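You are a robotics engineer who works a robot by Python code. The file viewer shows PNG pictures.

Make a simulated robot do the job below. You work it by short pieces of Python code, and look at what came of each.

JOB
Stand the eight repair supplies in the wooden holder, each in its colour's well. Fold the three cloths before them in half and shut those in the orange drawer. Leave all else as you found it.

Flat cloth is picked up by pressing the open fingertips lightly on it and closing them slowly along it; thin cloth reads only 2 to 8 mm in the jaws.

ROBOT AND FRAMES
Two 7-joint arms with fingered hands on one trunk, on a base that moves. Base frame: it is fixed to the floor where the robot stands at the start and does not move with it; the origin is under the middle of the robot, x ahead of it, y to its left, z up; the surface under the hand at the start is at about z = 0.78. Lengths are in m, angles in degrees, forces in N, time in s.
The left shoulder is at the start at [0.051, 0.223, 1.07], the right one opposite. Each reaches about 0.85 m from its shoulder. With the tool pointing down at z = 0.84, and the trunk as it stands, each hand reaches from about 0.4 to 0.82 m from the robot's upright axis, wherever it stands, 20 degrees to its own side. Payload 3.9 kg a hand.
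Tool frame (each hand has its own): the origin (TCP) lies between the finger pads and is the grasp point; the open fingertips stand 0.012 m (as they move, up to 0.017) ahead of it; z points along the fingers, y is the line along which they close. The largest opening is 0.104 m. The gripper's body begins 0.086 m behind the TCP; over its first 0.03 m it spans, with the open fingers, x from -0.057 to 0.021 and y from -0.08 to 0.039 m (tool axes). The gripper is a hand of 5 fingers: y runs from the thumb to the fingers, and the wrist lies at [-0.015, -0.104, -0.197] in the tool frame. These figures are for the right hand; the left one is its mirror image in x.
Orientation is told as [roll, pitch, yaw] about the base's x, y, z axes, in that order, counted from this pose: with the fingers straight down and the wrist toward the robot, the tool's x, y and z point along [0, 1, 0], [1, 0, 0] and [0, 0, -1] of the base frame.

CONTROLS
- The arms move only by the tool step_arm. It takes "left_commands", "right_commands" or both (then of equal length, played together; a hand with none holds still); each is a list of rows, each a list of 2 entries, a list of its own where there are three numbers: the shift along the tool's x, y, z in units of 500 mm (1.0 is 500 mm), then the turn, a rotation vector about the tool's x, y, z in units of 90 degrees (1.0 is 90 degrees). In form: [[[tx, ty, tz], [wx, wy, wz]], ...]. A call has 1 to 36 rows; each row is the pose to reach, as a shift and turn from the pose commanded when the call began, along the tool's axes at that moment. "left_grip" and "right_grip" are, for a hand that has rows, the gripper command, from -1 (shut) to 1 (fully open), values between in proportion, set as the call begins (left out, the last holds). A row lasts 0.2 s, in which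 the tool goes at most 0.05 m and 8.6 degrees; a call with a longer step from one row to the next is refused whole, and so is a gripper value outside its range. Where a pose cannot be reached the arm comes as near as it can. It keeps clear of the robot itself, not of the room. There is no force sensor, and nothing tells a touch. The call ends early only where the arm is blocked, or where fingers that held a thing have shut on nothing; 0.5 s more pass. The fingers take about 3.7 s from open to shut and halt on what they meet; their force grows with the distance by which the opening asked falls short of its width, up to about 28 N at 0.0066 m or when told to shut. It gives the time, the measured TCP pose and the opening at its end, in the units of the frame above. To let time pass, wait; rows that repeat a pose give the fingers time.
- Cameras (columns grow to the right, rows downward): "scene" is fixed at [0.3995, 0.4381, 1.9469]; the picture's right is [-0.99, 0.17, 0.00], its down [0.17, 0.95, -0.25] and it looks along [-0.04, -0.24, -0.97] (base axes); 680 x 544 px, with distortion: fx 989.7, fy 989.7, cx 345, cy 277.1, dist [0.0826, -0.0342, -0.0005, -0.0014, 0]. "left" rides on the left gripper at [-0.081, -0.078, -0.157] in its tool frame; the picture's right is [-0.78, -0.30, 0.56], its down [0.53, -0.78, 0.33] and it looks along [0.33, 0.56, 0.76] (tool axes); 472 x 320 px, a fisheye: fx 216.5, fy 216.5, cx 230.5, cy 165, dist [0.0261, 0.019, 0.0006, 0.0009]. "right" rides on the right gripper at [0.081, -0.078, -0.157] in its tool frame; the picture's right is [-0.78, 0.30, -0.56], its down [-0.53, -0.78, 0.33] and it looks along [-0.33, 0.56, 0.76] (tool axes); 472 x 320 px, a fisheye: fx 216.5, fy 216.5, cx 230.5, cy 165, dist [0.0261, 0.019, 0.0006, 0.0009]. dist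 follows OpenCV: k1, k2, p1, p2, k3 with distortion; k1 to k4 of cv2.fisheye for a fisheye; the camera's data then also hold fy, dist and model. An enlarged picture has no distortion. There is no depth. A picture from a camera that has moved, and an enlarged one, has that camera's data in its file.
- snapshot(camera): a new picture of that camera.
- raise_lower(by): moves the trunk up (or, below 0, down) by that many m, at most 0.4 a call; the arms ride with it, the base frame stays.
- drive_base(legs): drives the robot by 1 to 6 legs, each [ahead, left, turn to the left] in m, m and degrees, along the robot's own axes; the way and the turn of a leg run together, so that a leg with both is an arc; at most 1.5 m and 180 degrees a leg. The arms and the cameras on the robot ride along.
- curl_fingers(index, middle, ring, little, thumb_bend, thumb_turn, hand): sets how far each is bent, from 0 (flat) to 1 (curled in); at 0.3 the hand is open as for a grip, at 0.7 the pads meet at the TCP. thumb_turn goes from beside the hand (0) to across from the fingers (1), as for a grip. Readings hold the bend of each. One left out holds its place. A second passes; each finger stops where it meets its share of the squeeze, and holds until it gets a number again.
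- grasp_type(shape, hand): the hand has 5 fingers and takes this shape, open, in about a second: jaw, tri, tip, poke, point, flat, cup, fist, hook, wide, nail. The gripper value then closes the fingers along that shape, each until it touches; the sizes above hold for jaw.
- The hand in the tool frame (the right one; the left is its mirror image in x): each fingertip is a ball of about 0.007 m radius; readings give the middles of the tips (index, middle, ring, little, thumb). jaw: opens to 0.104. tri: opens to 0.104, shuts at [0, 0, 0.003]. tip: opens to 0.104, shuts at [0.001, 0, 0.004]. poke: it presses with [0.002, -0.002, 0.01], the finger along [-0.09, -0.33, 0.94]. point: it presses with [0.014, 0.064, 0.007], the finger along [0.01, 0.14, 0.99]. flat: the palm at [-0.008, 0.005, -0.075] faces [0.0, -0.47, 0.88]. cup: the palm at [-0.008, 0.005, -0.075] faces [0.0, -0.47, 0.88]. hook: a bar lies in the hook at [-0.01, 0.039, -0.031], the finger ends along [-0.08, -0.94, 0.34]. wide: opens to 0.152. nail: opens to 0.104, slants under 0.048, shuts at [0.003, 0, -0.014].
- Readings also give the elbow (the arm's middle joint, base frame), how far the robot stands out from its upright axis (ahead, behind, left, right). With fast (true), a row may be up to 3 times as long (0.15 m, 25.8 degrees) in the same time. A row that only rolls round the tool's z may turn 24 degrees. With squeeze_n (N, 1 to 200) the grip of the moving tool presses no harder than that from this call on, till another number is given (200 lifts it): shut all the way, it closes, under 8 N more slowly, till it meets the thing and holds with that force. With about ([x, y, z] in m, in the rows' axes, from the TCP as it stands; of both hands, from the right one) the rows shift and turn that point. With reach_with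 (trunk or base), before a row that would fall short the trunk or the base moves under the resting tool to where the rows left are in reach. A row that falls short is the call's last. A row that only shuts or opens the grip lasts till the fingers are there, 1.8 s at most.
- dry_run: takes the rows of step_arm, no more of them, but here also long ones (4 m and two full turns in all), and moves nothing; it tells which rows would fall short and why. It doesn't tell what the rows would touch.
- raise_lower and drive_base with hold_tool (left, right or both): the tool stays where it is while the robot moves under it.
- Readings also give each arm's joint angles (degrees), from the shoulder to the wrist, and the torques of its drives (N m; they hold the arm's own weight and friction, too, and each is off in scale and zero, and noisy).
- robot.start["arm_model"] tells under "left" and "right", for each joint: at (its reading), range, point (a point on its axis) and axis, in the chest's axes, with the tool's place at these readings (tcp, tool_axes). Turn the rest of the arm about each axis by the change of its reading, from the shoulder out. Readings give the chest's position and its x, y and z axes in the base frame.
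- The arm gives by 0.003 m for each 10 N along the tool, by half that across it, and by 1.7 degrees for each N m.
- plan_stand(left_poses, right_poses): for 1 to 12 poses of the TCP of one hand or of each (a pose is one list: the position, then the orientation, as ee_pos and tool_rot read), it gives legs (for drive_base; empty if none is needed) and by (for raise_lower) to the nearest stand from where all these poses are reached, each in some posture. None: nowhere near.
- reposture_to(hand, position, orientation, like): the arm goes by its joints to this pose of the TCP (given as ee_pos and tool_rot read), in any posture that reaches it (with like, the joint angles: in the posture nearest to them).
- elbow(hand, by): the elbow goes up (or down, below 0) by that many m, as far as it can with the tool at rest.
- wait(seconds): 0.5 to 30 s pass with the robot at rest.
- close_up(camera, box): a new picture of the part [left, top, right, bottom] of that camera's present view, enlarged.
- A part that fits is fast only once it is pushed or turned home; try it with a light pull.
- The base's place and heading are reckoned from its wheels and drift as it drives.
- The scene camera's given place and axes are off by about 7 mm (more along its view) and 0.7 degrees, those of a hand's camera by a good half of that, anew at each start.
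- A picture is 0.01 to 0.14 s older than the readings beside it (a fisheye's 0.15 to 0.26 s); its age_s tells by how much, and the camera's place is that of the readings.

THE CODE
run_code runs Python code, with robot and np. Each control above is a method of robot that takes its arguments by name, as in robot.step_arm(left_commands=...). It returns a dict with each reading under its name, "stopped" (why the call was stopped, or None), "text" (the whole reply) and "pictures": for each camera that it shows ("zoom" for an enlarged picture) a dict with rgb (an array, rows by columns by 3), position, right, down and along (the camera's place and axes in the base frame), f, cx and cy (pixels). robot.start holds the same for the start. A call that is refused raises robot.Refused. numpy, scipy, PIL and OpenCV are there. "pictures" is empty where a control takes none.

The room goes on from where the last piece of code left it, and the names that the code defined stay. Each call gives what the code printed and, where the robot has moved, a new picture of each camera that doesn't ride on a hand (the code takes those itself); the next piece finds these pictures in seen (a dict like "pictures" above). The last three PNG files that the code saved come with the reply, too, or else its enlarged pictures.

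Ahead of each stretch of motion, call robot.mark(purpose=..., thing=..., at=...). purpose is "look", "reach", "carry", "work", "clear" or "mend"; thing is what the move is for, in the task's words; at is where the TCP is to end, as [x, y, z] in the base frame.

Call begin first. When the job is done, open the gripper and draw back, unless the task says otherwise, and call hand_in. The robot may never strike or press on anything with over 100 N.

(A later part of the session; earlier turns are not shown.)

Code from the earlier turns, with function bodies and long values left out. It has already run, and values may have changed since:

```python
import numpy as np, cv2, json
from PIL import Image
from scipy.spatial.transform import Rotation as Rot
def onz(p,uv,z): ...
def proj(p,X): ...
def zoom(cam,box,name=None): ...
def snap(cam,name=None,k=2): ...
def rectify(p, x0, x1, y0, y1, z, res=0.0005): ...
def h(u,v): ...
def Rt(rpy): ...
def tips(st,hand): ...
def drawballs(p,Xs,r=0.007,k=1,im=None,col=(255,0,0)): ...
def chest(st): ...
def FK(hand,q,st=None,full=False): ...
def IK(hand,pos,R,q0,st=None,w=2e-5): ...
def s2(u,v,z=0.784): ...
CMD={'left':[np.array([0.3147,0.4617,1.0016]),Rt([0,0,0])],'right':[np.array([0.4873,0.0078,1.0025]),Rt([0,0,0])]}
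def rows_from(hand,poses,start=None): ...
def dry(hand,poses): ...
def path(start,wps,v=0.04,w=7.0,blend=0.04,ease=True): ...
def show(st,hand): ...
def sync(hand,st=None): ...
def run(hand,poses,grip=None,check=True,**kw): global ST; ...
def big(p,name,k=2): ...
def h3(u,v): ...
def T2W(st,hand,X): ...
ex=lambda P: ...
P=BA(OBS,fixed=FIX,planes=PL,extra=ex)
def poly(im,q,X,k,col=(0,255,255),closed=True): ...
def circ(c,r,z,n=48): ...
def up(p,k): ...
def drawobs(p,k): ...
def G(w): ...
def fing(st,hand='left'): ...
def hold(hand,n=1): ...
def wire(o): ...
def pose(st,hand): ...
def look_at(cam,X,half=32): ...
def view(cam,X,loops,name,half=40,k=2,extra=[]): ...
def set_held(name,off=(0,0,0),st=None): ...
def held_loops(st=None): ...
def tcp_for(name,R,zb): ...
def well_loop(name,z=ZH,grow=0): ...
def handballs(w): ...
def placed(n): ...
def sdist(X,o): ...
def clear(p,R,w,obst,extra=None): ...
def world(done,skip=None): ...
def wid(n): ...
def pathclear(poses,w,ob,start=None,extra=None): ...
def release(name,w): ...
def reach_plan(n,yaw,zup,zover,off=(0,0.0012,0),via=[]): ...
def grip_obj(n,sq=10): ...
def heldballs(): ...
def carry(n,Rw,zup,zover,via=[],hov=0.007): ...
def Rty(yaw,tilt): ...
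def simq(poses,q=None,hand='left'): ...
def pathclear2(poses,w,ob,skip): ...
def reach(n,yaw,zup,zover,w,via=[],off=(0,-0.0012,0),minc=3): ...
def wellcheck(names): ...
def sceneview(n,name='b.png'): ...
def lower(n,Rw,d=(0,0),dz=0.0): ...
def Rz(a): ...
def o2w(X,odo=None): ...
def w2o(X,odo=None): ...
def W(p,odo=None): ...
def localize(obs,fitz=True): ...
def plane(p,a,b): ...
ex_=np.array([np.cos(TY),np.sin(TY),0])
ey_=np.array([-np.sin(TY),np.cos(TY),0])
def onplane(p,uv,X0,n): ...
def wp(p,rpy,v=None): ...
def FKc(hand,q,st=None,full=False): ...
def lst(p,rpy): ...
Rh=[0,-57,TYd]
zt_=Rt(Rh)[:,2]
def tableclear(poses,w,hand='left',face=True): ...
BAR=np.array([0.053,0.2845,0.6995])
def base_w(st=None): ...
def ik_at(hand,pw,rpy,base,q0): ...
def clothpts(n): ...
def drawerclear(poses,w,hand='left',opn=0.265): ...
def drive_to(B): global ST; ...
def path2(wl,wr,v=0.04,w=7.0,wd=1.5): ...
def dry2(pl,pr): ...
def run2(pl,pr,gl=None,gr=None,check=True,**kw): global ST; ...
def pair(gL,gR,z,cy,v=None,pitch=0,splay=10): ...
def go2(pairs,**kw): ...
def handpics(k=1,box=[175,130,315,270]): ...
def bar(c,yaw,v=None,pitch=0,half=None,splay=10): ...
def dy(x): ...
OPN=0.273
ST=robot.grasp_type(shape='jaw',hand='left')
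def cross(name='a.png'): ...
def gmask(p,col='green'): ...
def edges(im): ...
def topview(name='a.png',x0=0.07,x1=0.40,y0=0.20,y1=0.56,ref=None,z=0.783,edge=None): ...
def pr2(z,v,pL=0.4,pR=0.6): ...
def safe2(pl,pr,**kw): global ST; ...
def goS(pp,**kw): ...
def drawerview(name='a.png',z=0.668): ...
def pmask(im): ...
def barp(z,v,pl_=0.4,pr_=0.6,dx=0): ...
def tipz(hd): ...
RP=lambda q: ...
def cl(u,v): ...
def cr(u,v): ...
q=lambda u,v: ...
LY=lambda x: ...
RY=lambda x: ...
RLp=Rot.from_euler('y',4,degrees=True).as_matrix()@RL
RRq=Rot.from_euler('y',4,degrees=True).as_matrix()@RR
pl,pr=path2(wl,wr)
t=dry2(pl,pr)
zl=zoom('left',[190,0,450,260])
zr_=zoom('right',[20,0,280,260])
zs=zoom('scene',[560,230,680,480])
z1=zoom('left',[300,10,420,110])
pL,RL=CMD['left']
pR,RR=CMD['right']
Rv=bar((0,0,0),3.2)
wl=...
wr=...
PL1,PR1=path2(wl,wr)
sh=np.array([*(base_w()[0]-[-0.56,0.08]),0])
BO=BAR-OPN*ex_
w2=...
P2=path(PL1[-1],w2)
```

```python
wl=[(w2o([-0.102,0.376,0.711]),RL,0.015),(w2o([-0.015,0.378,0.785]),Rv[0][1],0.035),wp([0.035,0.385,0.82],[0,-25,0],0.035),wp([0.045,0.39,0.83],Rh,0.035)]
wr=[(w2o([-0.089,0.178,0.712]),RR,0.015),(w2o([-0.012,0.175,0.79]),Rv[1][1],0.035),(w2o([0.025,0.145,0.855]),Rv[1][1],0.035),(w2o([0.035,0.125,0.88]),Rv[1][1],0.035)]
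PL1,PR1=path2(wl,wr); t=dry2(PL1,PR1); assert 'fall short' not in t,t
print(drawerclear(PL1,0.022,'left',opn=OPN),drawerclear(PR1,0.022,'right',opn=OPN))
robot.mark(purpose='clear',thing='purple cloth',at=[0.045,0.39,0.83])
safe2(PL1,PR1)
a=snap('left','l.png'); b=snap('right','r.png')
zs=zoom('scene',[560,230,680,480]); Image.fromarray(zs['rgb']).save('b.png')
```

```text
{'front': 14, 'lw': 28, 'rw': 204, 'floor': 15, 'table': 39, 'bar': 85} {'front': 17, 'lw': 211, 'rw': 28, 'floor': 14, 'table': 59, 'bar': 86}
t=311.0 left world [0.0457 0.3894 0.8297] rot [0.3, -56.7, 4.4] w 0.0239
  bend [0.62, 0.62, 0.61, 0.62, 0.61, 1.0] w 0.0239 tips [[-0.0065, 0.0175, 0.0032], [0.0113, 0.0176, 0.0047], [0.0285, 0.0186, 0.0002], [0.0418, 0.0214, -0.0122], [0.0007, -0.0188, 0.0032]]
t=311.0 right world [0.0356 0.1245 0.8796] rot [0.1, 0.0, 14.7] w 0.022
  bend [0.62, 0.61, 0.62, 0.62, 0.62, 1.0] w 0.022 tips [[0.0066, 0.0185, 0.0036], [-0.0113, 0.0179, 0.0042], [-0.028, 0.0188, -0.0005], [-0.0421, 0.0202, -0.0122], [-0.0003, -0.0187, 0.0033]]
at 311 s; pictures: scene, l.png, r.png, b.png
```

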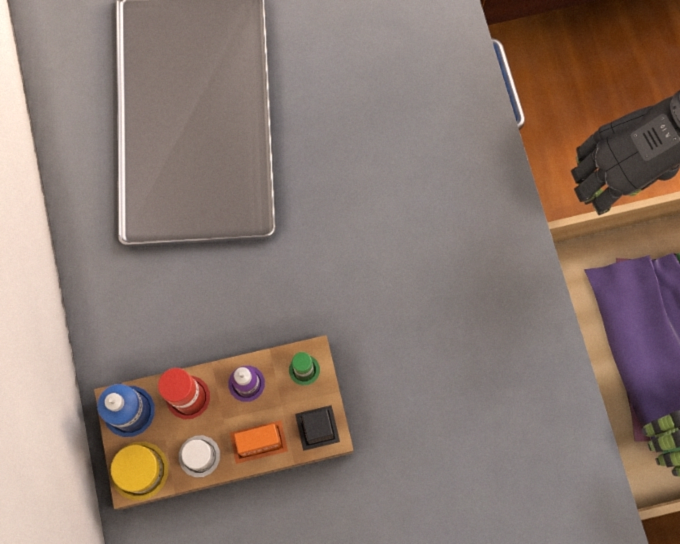

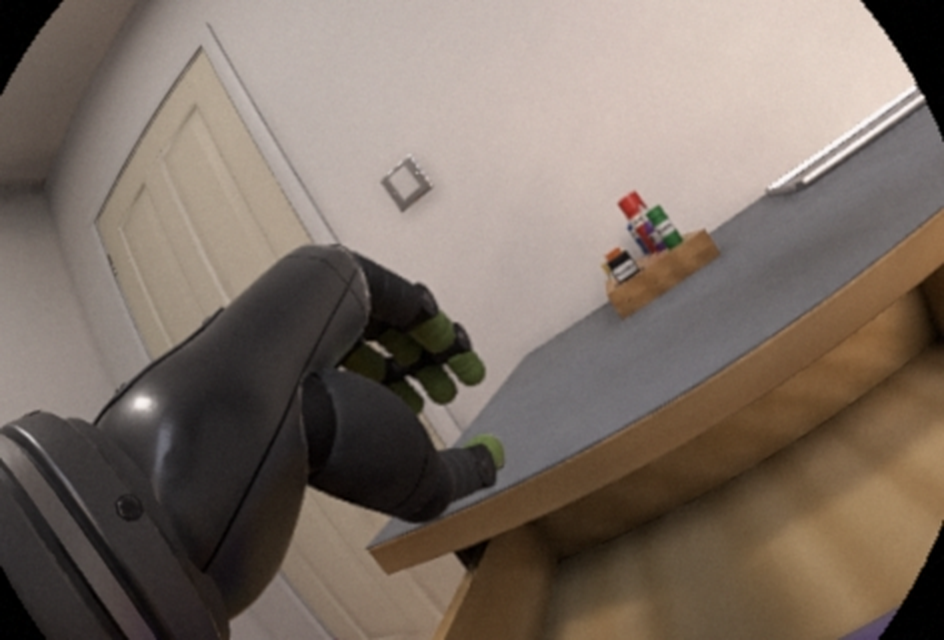

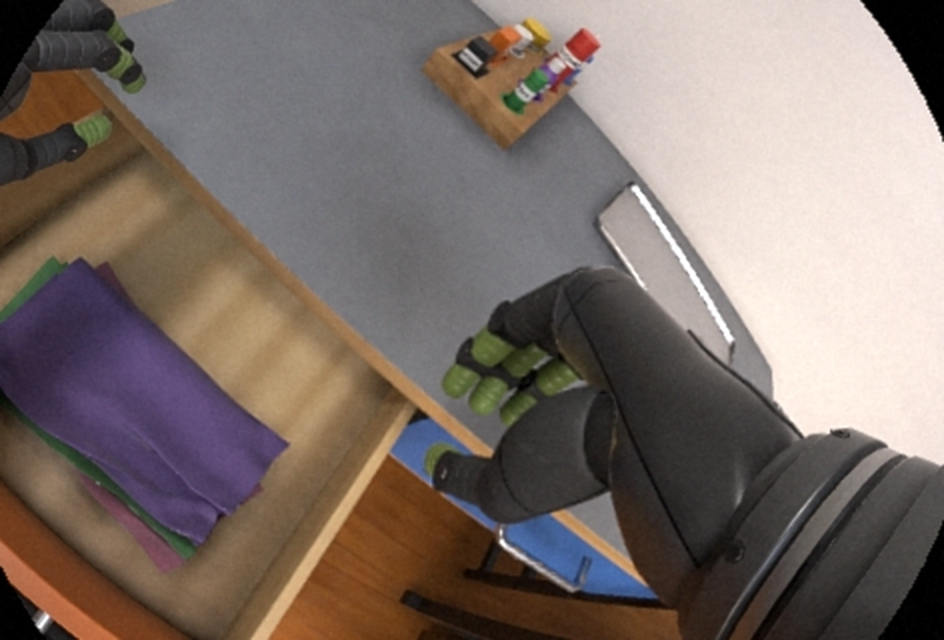

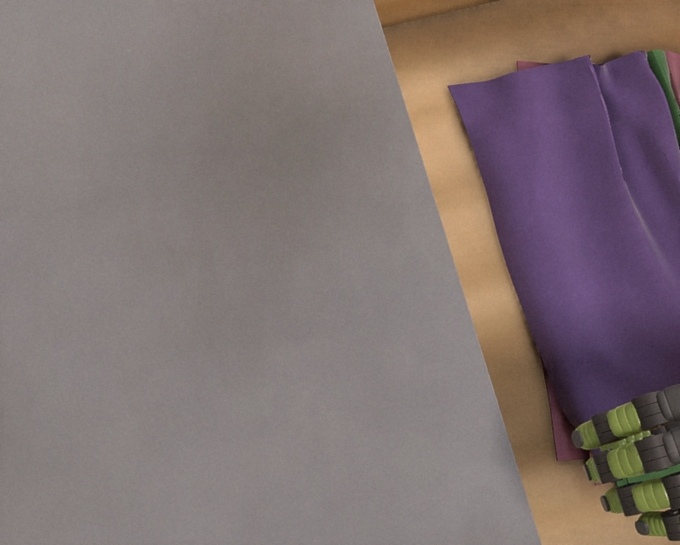

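```python
zr_=zoom('right',[0,120,180,300]); z5=zoom('right',[60,200,160,300])
Image.fromarray(np.vstack([rectify(W(p),-0.15,0.07,0.11,0.45,0.672,res=0.0004) for p in(zr_,zs)])).save('a.png')
Image.fromarray(cv2.resize(z5['rgb'],None,fx=2,fy=2,interpolation=cv2.INTER_CUBIC)).save('c.png')
z6=zoom('scene',[575,245,680,300]); Image.fromarray(cv2.resize(z6['rgb'],None,fx=1.8,fy=1.8,interpolation=cv2.INTER_CUBIC)).save('b.png')
```

```text
at 311 s; pictures: a.png, c.png, b.png
```

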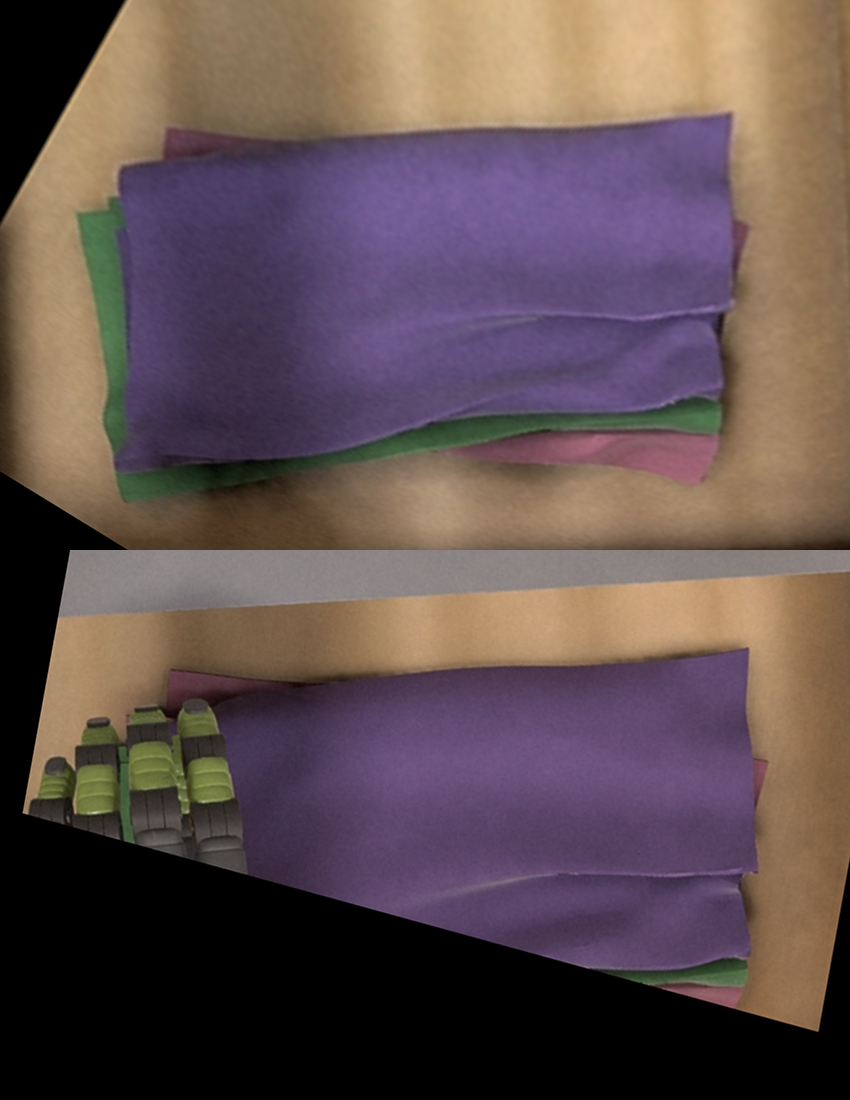

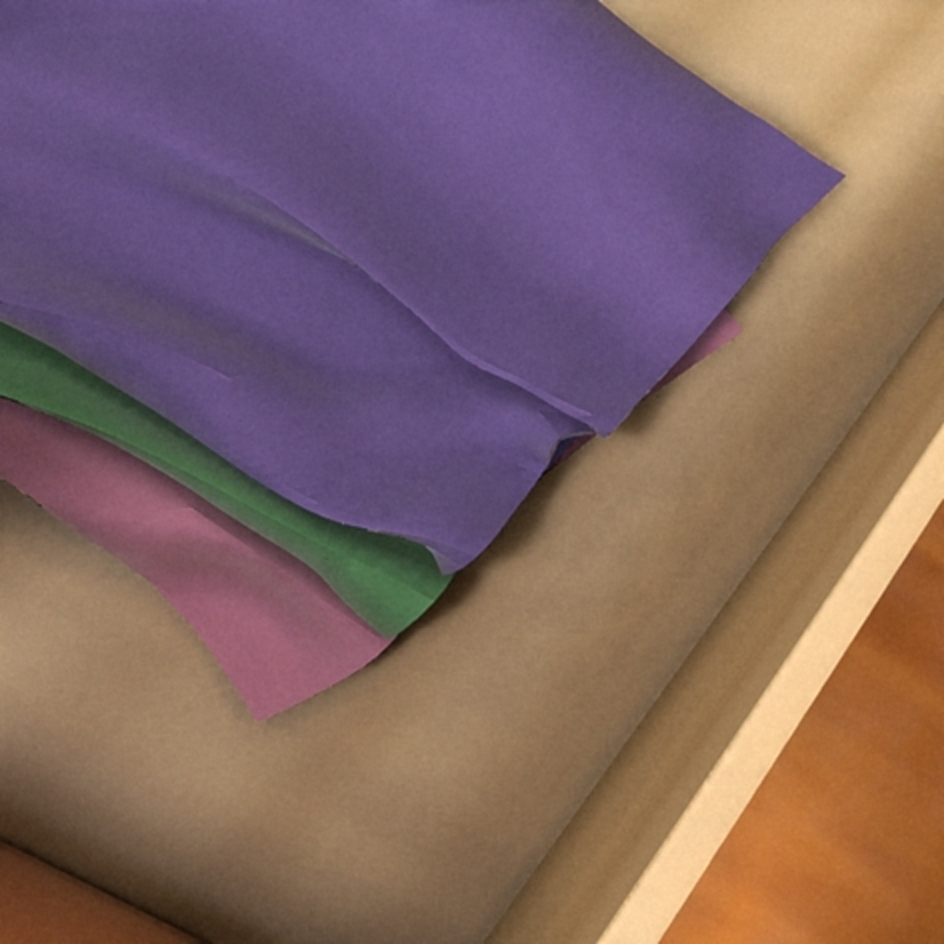

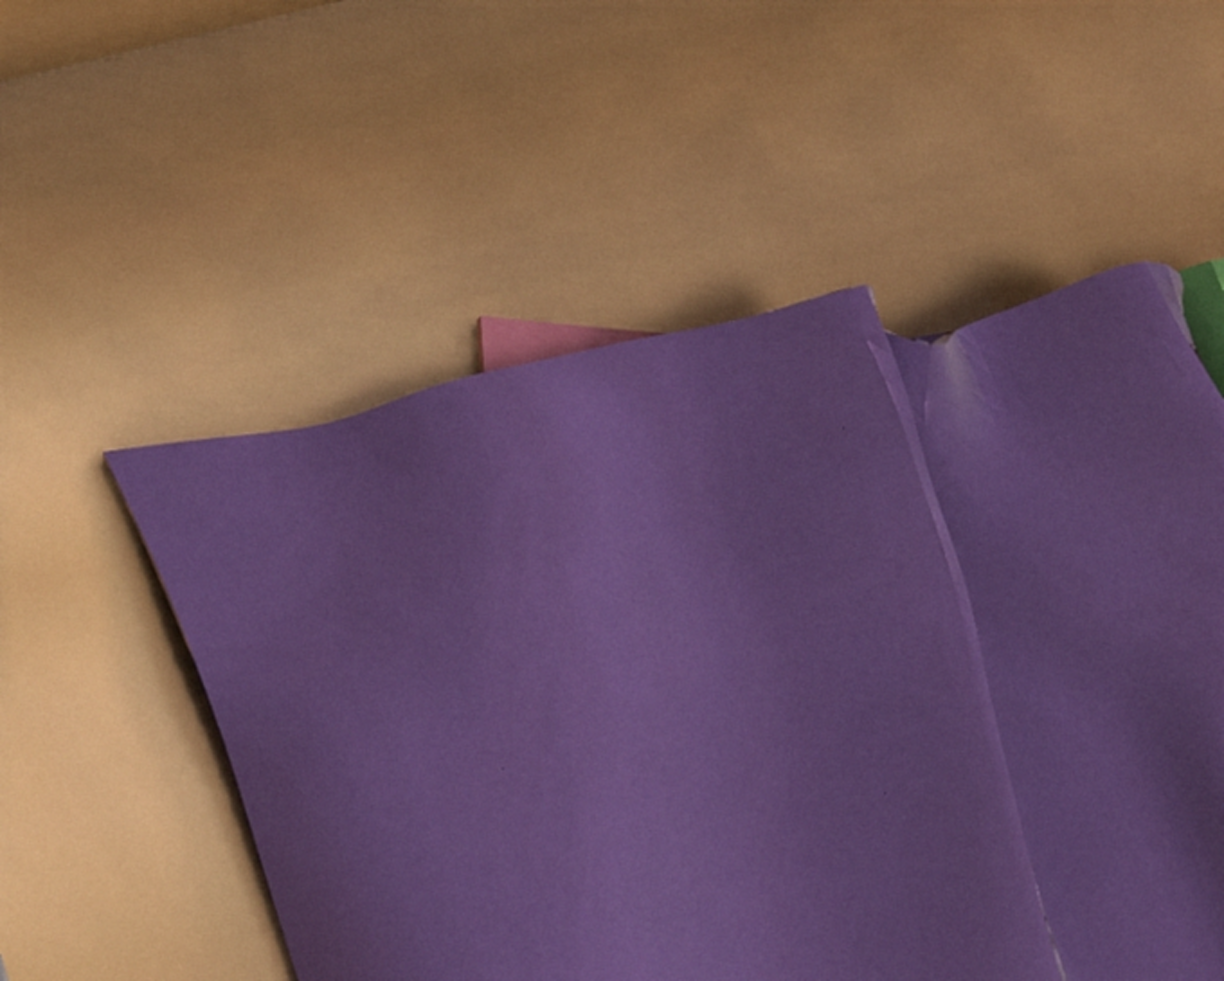

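```python
robot.mark(purpose='reach',thing='orange drawer',at=[-0.09,0.256,0.83])
drive_to((-0.56,0.08))
a=snap('left','l.png'); b=snap('right','r.png')
```

```text
None 313.2 (array([-0.5513,  0.0763]), np.float64(0.1726636360610596))
left [-0.0913  0.2566  0.8297] [0.3, -56.7, 4.5] 0.0239
right [-0.1009 -0.0088  0.8795] [0.1, 0.0, 14.8] 0.022
at 313 s; pictures: scene, l.png, r.png
```

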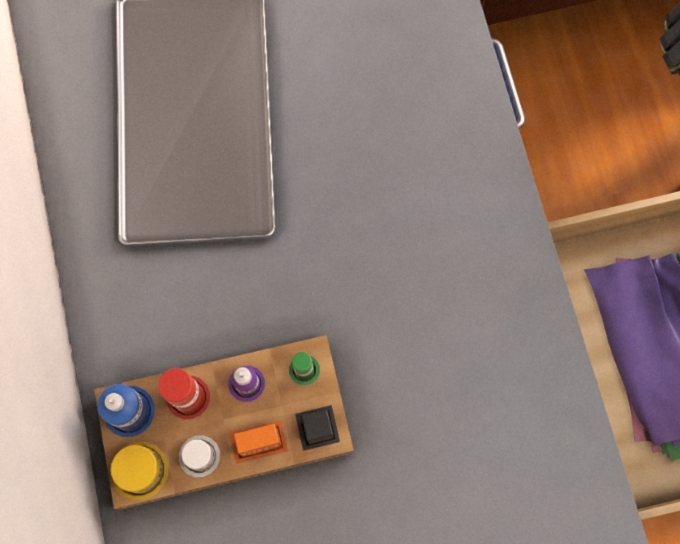

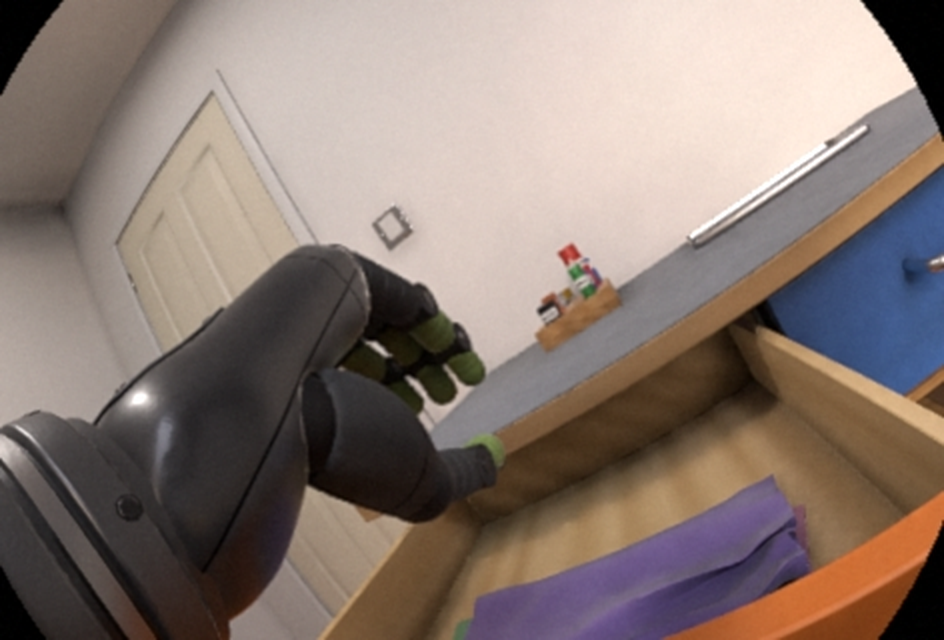

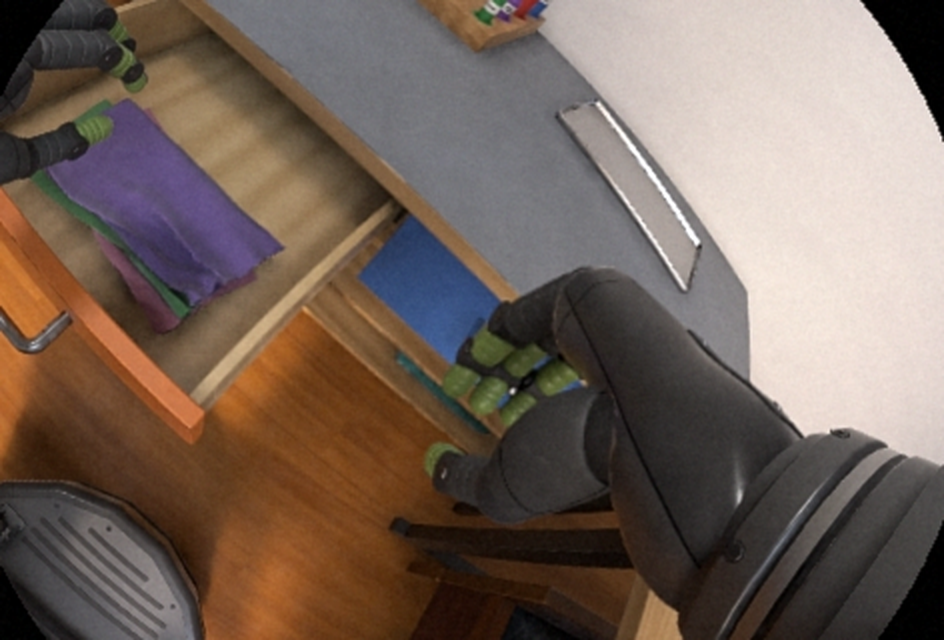

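```python
Xp=onz(z6,np.array([104/1.8,452/1.8]),0.664); print(Xp)
z1=zoom('left',[250,110,330,190]); z2=zoom('right',[200,0,290,60]); z3=zoom('right',[0,80,160,240])
im=[cv2.resize(z['rgb'],None,fx=1.1,fy=1.1,interpolation=cv2.INTER_CUBIC).copy() for z in (z1,z2,z3)]
for z,i in zip((z1,z2,z3),im):
    for X in [P[k] for k in 'BC']+[Xp]+[BO+s*ey_ for s in (-0.06,-0.04,-0.02,0,0.02)]:
        u,v=proj(W(z),X)*1.1
        if abs(u)<2000 and abs(v)<2000: cv2.circle(i,(int(u),int(v)),3,(255,0,0),1)
print([i.shape for i in im])
Image.fromarray(np.hstack([np.pad(i,((0,520-i.shape[0]),(0,0),(0,0))) for i in im])).save('c.png')
```

```text
[0.0267 0.1578 0.664 ]
[(519, 519, 3), (519, 519, 3), (519, 519, 3)]
at 313 s; pictures: c.png
```

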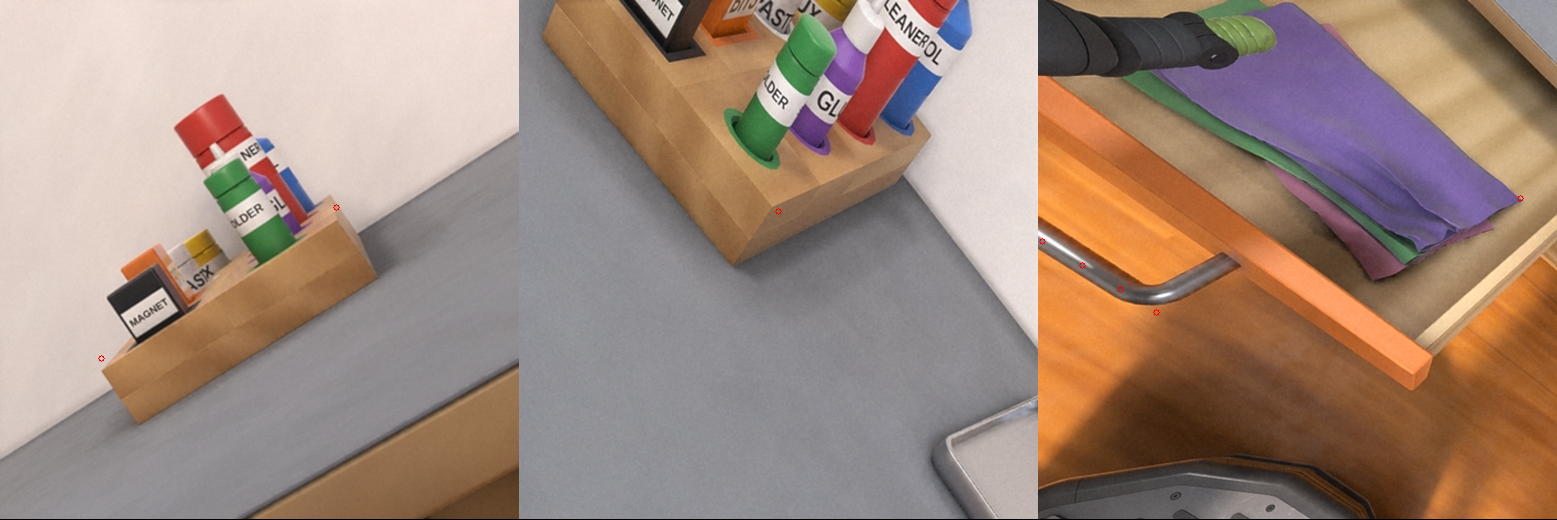

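```python
off=-0.014*ey_
w2=[wp([-0.232,0.256,0.797],Rh,0.035),wp(BO-0.04*zt_+off,Rh,0.028),wp(BO+0.002*zt_+off,Rh,0.014)]
P2=path(CMD['left'],w2); print(len(P2),drawerclear(P2,0.045,'left',opn=OPN))
t=dry('left',P2+path(P2[-1],[wp(BAR+0.008*ex_+off,Rh,0.04)])); print(t[:500]); assert 'fall short' not in t
robot.mark(purpose='reach',thing='orange drawer',at=(BO+off).tolist())
run('left',P2,G(0.045))
a=snap('left','l.png'); z3=zoom('right',[0,100,140,240]); Image.fromarray(cv2.resize(z3['rgb'],None,fx=1.5,fy=1.5,interpolation=cv2.INTER_CUBIC)).save('c.png')
```

```text
12 {'front': 10, 'lw': 149, 'rw': 136, 'floor': 41, 'table': 171, 'bar': 12}
every row is in reach
left fingertips at the last pose, as now bent (base frame): [[0.067, 0.272, 0.714], [0.066, 0.289, 0.714], [0.062, 0.305, 0.717], [0.051, 0.319, 0.725], [0.046, 0.276, 0.684]]
t=315.8 stopped=None left: pos [-0.2243, 0.2541, 0.6998] rot [-0.1, -57.3, 4.9] w 0.0445 q [28.0, 47.6, -101.1, 118.1, -79.5, -97.2, 110.9] elbow [-0.446, 0.525, 0.847]
at 316 s; pictures: scene, l.png, c.png
```

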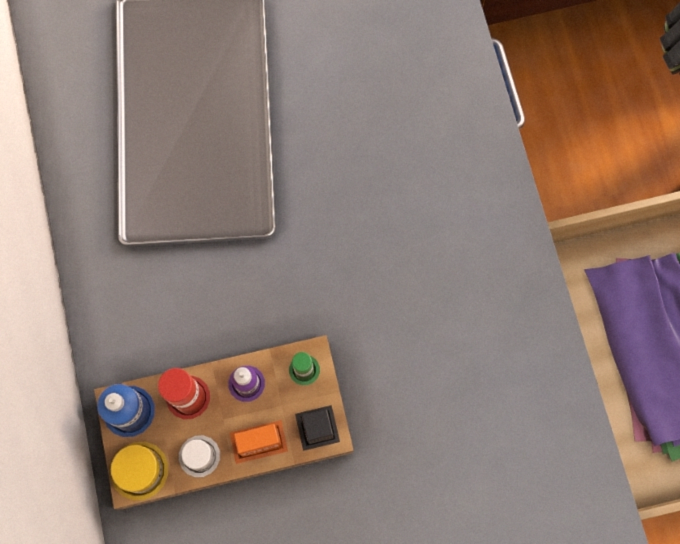

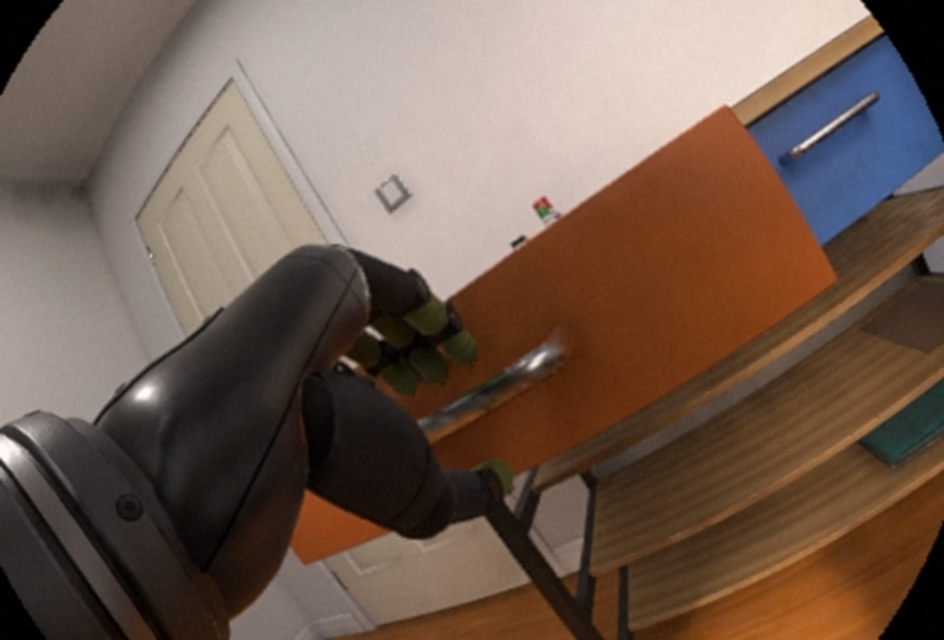

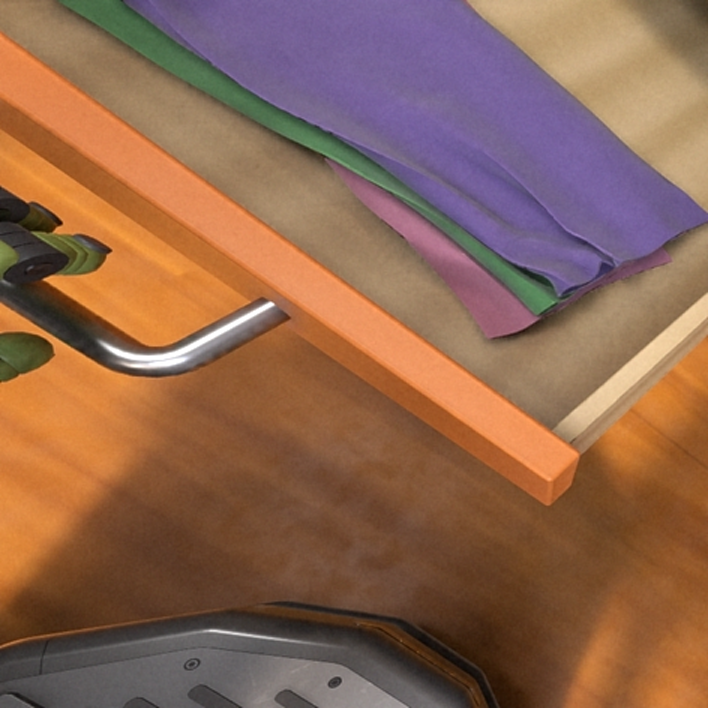

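```python
robot.mark(purpose='work',thing='orange drawer',at=(BAR+off).tolist())
run('left',hold('left',3),-1,squeeze_n=14); fing(ST,'left')
p0,R0=CMD['left']; d=w2o(BAR)-w2o(BO); u=d/np.linalg.norm(d)
P3=path(CMD['left'],[(p0+0.015*u,R0,0.012),(p0+0.25*u,R0,0.026),(p0+0.272*u,R0,0.007)]); print(len(P3))
t=dry('left',P3); assert 'fall short' not in t,t
try: run('left',P3,None)
except Exception as e: print('ERR',e)
fing(ST,'left'); print(o2w(ST['left_ee_pos']),(np.array(ST['left_ee_pos'])-P3[-1][0])*1000,ST['left_joint torques'])
a=snap('left','l.png'); b=snap('right','r.png')
```

```text
t=319.5 stopped=None left: pos [-0.2244, 0.254, 0.6994] rot [0.1, -57.2, 4.7] w 0.0074 q [28.0, 47.6, -101.1, 118.0, -79.5, -97.2, 110.8] elbow [-0.446, 0.525, 0.847]
  bend [0.65, 0.64, 0.64, 0.69, 0.71, 1.0] w 0.0074 tips [[-0.006, 0.0132, 0.0043], [0.0111, 0.0137, 0.0049], [0.0283, 0.015, -0.0008], [0.0432, 0.0114, -0.0112], [-0.0002, -0.0075, 0.0028]]
15
t=322.7 stopped=None left: pos [0.0452, 0.2748, 0.6969] rot [0.0, -57.1, 4.5] w 0.008 q [51.3, 37.4, -89.3, 86.6, -56.9, -67.5, 122.6] elbow [-0.334, 0.483, 0.871]
  bend [0.71, 0.7, 0.7, 0.69, 0.72, 1.0] w 0.008 tips [[-0.0055, 0.0058, 0.0011], [0.0117, 0.0091, 0.0014], [0.027, 0.0079, 0.0], [0.0432, 0.0114, -0.0112], [-0.0011, -0.0061, 0.0016]]
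[0.0528 0.2694 0.6956] [-1.6418 -1.1802 -2.7906] [19.2, 4.41, 11.32, 4.13, -2.48, -2.41, 0.16]
at 323 s; pictures: scene, l.png, r.png
```

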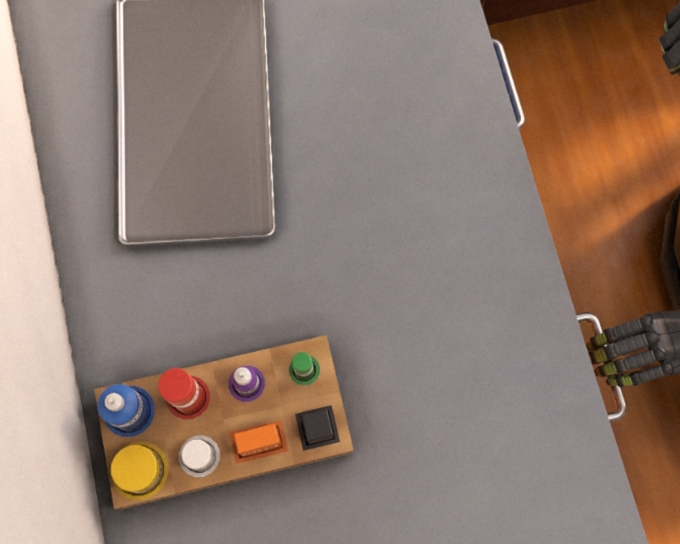

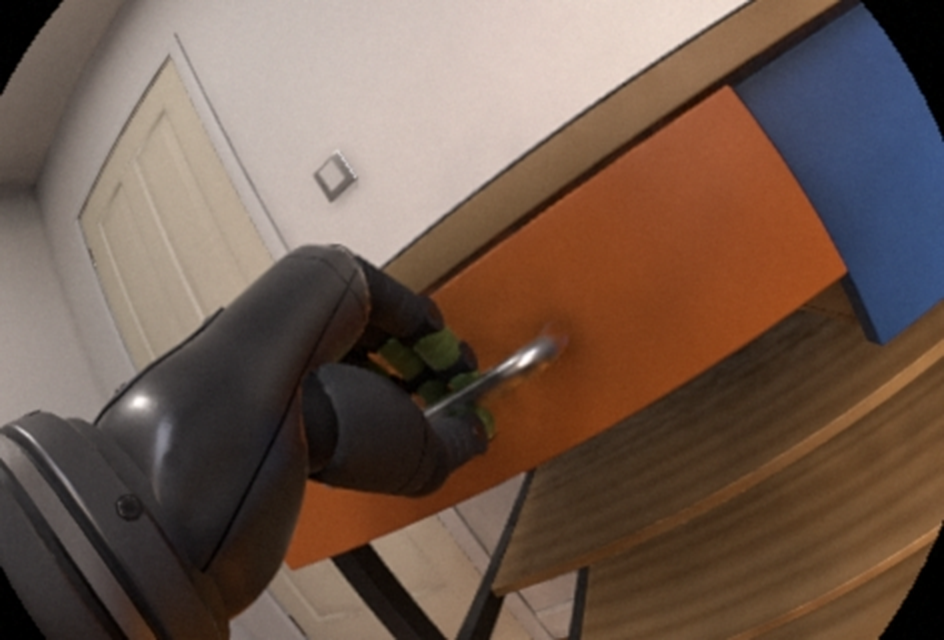

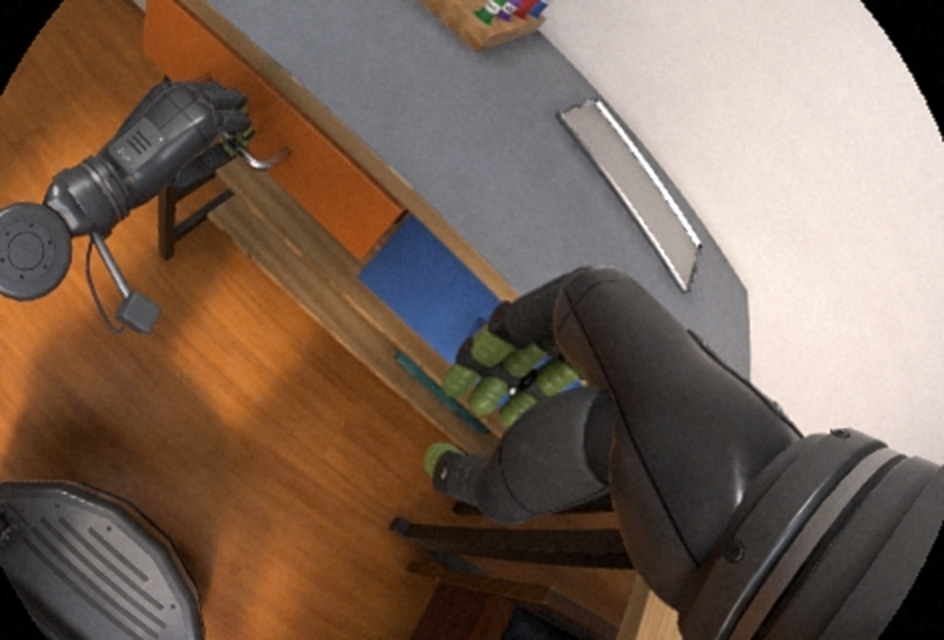

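```python
s0=robot.start['pictures']['scene']['rgb']; s1=snap('scene')
Image.fromarray(np.hstack([cv2.resize(i[290:440,550:660],None,fx=6,fy=6,interpolation=cv2.INTER_CUBIC) for i in (s0,s1['rgb'])])).save('c.png')
z3=zoom('right',[90,30,220,160]); Image.fromarray(cv2.resize(z3['rgb'],None,fx=1.8,fy=1.8,interpolation=cv2.INTER_CUBIC)).save('b.png')
for s in (-0.045,0.045): print(proj(s1,BAR+s*ey_),proj(s1,BAR+s*ey_-0.01*ex_))
```

```text
[583.1315 326.6772] [590.6939 324.9555]
[603.8363 395.244 ] [611.5383 393.4763]
at 323 s; pictures: c.png, b.png
```

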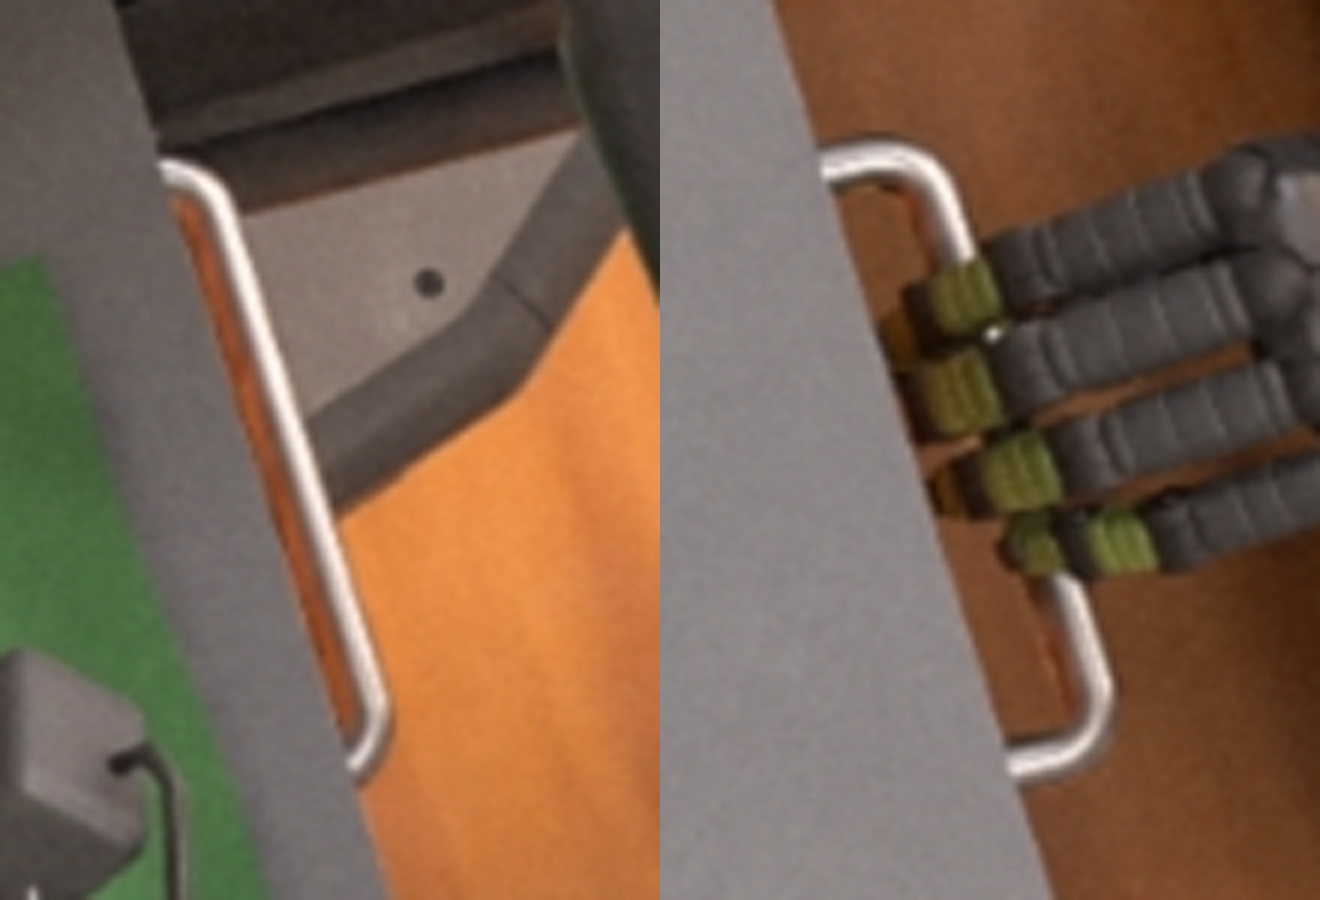

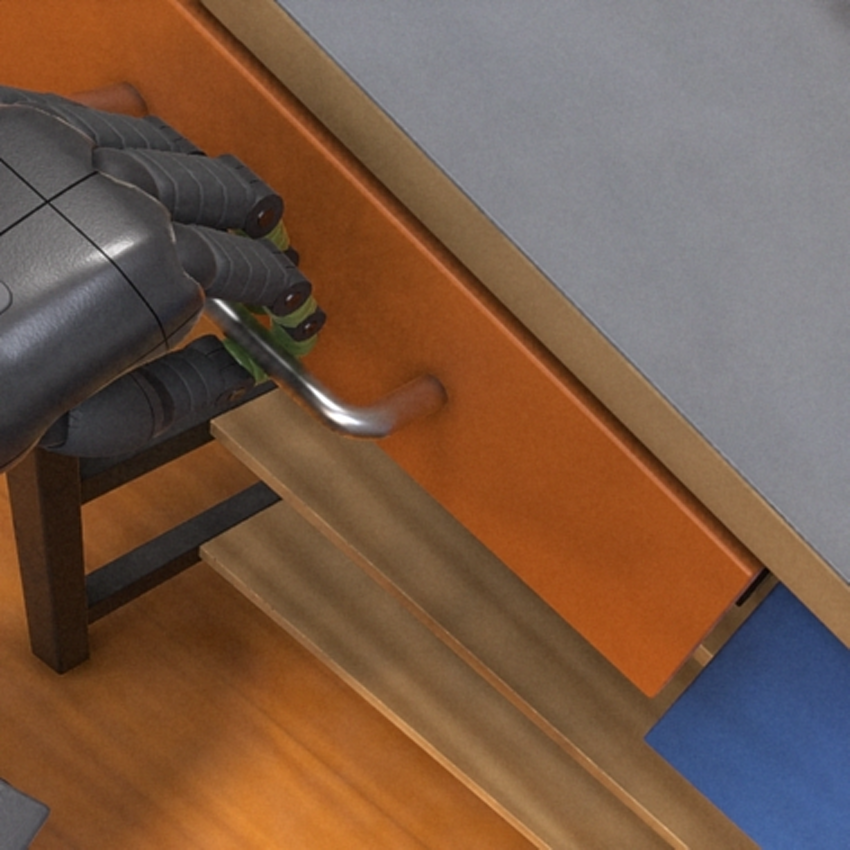

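```python
robot.mark(purpose='work',thing='orange drawer',at=(BAR+off+0.017*ex_).tolist())
p0,R0=CMD['left']
try: run('left',[(p0+k*u,R0) for k in (0.004,0.008,0.012,0.0155,0.017)],None)
except Exception as e: print('ERR',e)
fing(ST,'left'); print(o2w(ST['left_ee_pos']),(np.array(ST['left_ee_pos'])-CMD['left'][0])*1000,ST['left_joint torques'])
s1=snap('scene')
Image.fromarray(np.hstack([cv2.resize(i[290:440,550:660],None,fx=6,fy=6,interpolation=cv2.INTER_CUBIC) for i in (s0,s1['rgb'])])).save('c.png')
z3=zoom('right',[90,30,220,160]); Image.fromarray(cv2.resize(z3['rgb'],None,fx=1.8,fy=1.8,interpolation=cv2.INTER_CUBIC)).save('b.png')
```

```text
t=324.1 stopped=None left: pos [0.0613, 0.2766, 0.6964] rot [0.0, -57.1, 4.6] w 0.0082 q [52.2, 36.0, -88.5, 83.2, -56.6, -65.3, 123.6] elbow [-0.328, 0.476, 0.871]
  bend [0.71, 0.7, 0.7, 0.69, 0.72, 1.0] w 0.0082 tips [[-0.0055, 0.0058, 0.0011], [0.0117, 0.0091, 0.0014], [0.0265, 0.0067, -0.0009], [0.0432, 0.0114, -0.0112], [-0.0011, -0.0061, 0.0016]]
[0.0689 0.2708 0.6951] [-2.4864 -0.7517 -3.2906] [20.58, 3.67, 12.1, 3.31, -2.67, -2.24, 0.15]
at 324 s; pictures: scene, c.png, b.png
```

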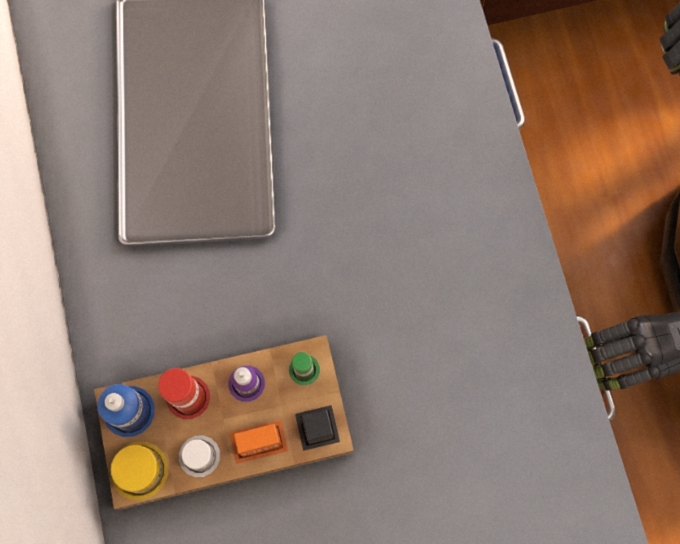

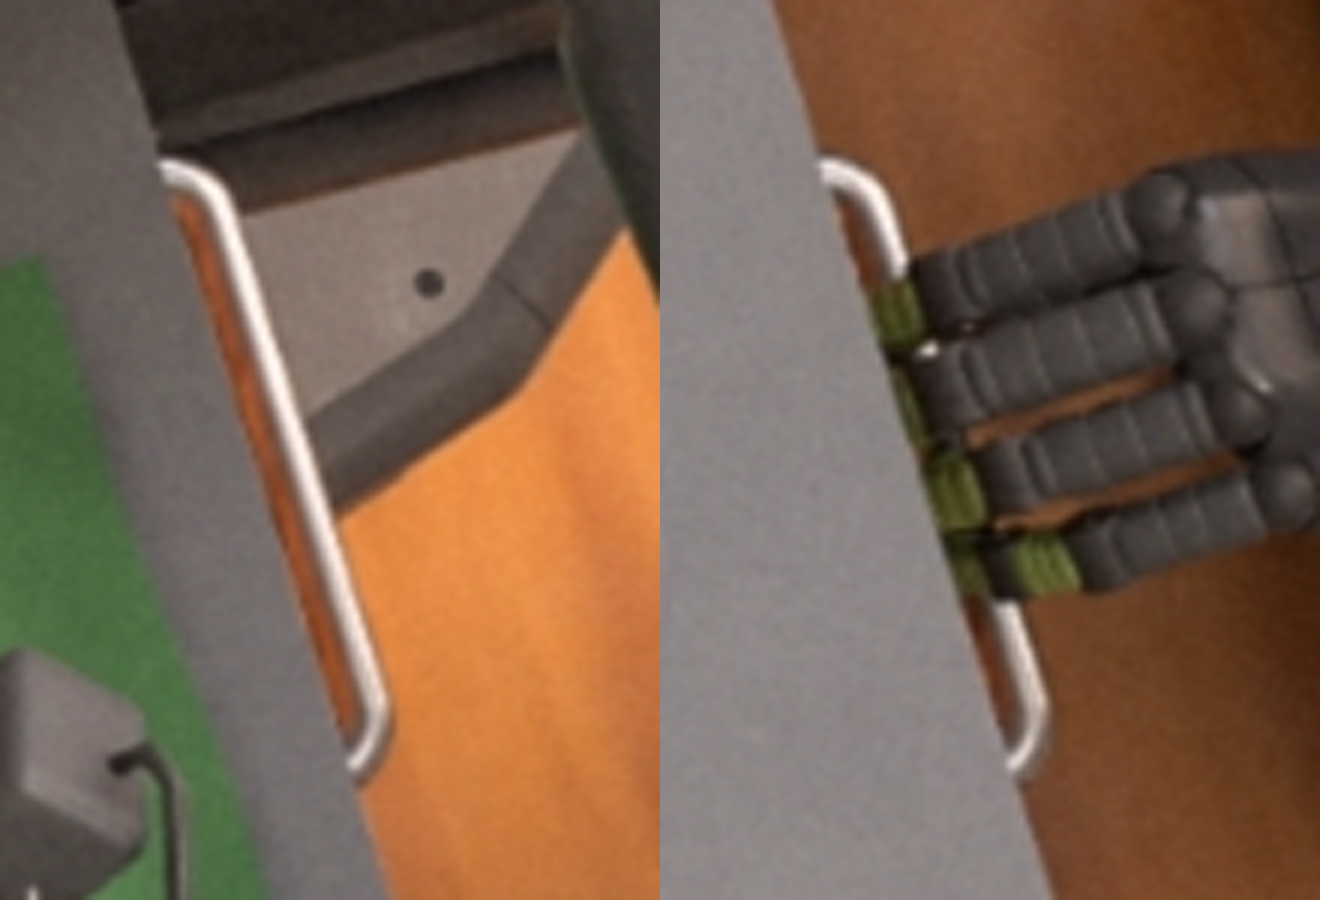

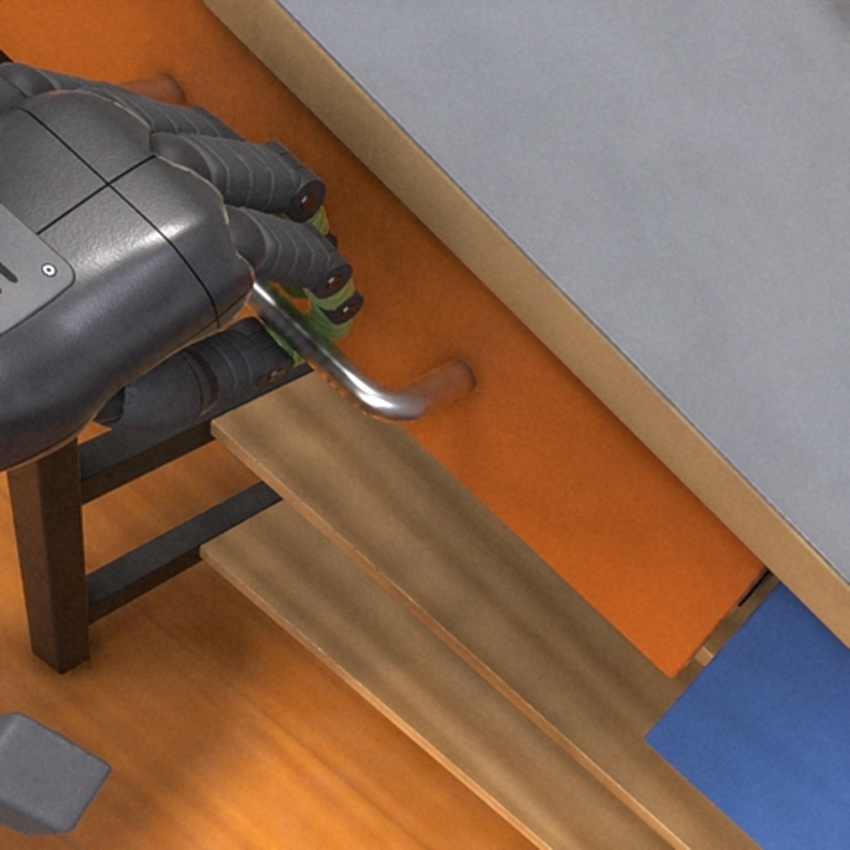

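```python
robot.mark(purpose='clear',thing='orange drawer',at=[-0.11,0.27,0.82])
p0,R0=CMD['left']; zt=R0[:,2]
pl=[(p0-k*zt,R0) for k in (0.002,0.005,0.008,0.012,0.018,0.028,0.043)]
print(drawerclear(pl[4:],0.04,'left',opn=0.0))
safe2(pl,hold('right',len(pl)),gl=G(0.042),gr=1.0)
pl=path(CMD['left'],[wp([-0.03,0.27,0.76],Rh,0.025),wp([-0.10,0.27,0.83],[0,-50,3.2],0.025)])
t=dry('left',pl); assert 'fall short' not in t,t
safe2(pl,hold('right',len(pl)),gl=1.0,gr=1.0)
s1=snap('scene')
Image.fromarray(np.hstack([cv2.resize(i[290:440,550:660],None,fx=6,fy=6,interpolation=cv2.INTER_CUBIC) for i in (s0,s1['rgb'])])).save('c.png')
Image.fromarray(np.hstack([s0,s1['rgb']])).save('a.png')
b=snap('right','r.png')
```

```text
{'front': 10, 'lw': 149, 'rw': 149, 'floor': 41, 'table': 12, 'bar': 3}
t=326.0 left world [0.0344 0.27   0.7222] rot [0.0, -57.2, 4.8] w 0.0418
  bend [0.54, 0.54, 0.54, 0.54, 0.54, 1.0] w 0.0418 tips [[-0.0055, 0.0279, 0.0038], [0.0113, 0.0282, 0.004], [0.0269, 0.0276, 0.0008], [0.0428, 0.0303, -0.0116], [-0.0006, -0.0286, 0.0028]]
t=326.0 right world [-0.1012 -0.009   0.8794] rot [0.1, 0.0, 14.8] w 0.0978
  bend [0.31, 0.3, 0.3, 0.3, 0.33, 0.98] w 0.0978 tips [[0.0067, 0.0577, 0.003], [-0.011, 0.0596, 0.0034], [-0.0286, 0.0586, 0.0012], [-0.0431, 0.0573, -0.019], [0.0, -0.0598, 0.0024]]
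t=328.5 left world [-0.1009  0.2702  0.8307] rot [0.2, -50.3, 4.5] w 0.0977
  bend [0.31, 0.3, 0.3, 0.3, 0.34, 0.97] w 0.0977 tips [[-0.0064, 0.0568, 0.003], [0.011, 0.0595, 0.0039], [0.0269, 0.06, 0.0002], [0.043, 0.0576, -0.02], [-0.0002, -0.0598, 0.0022]]
t=328.5 right world [-0.1009 -0.0088  0.8794] rot [0.1, 0.1, 14.8] w 0.0978
  bend [0.31, 0.3, 0.3, 0.3, 0.33, 0.98] w 0.0978 tips [[0.0067, 0.0577, 0.003], [-0.011, 0.0596, 0.0034], [-0.0286, 0.0586, 0.0012], [-0.0431, 0.0573, -0.019], [0.0, -0.0598, 0.0024]]
at 330 s; pictures: scene, c.png, a.png, r.png
```

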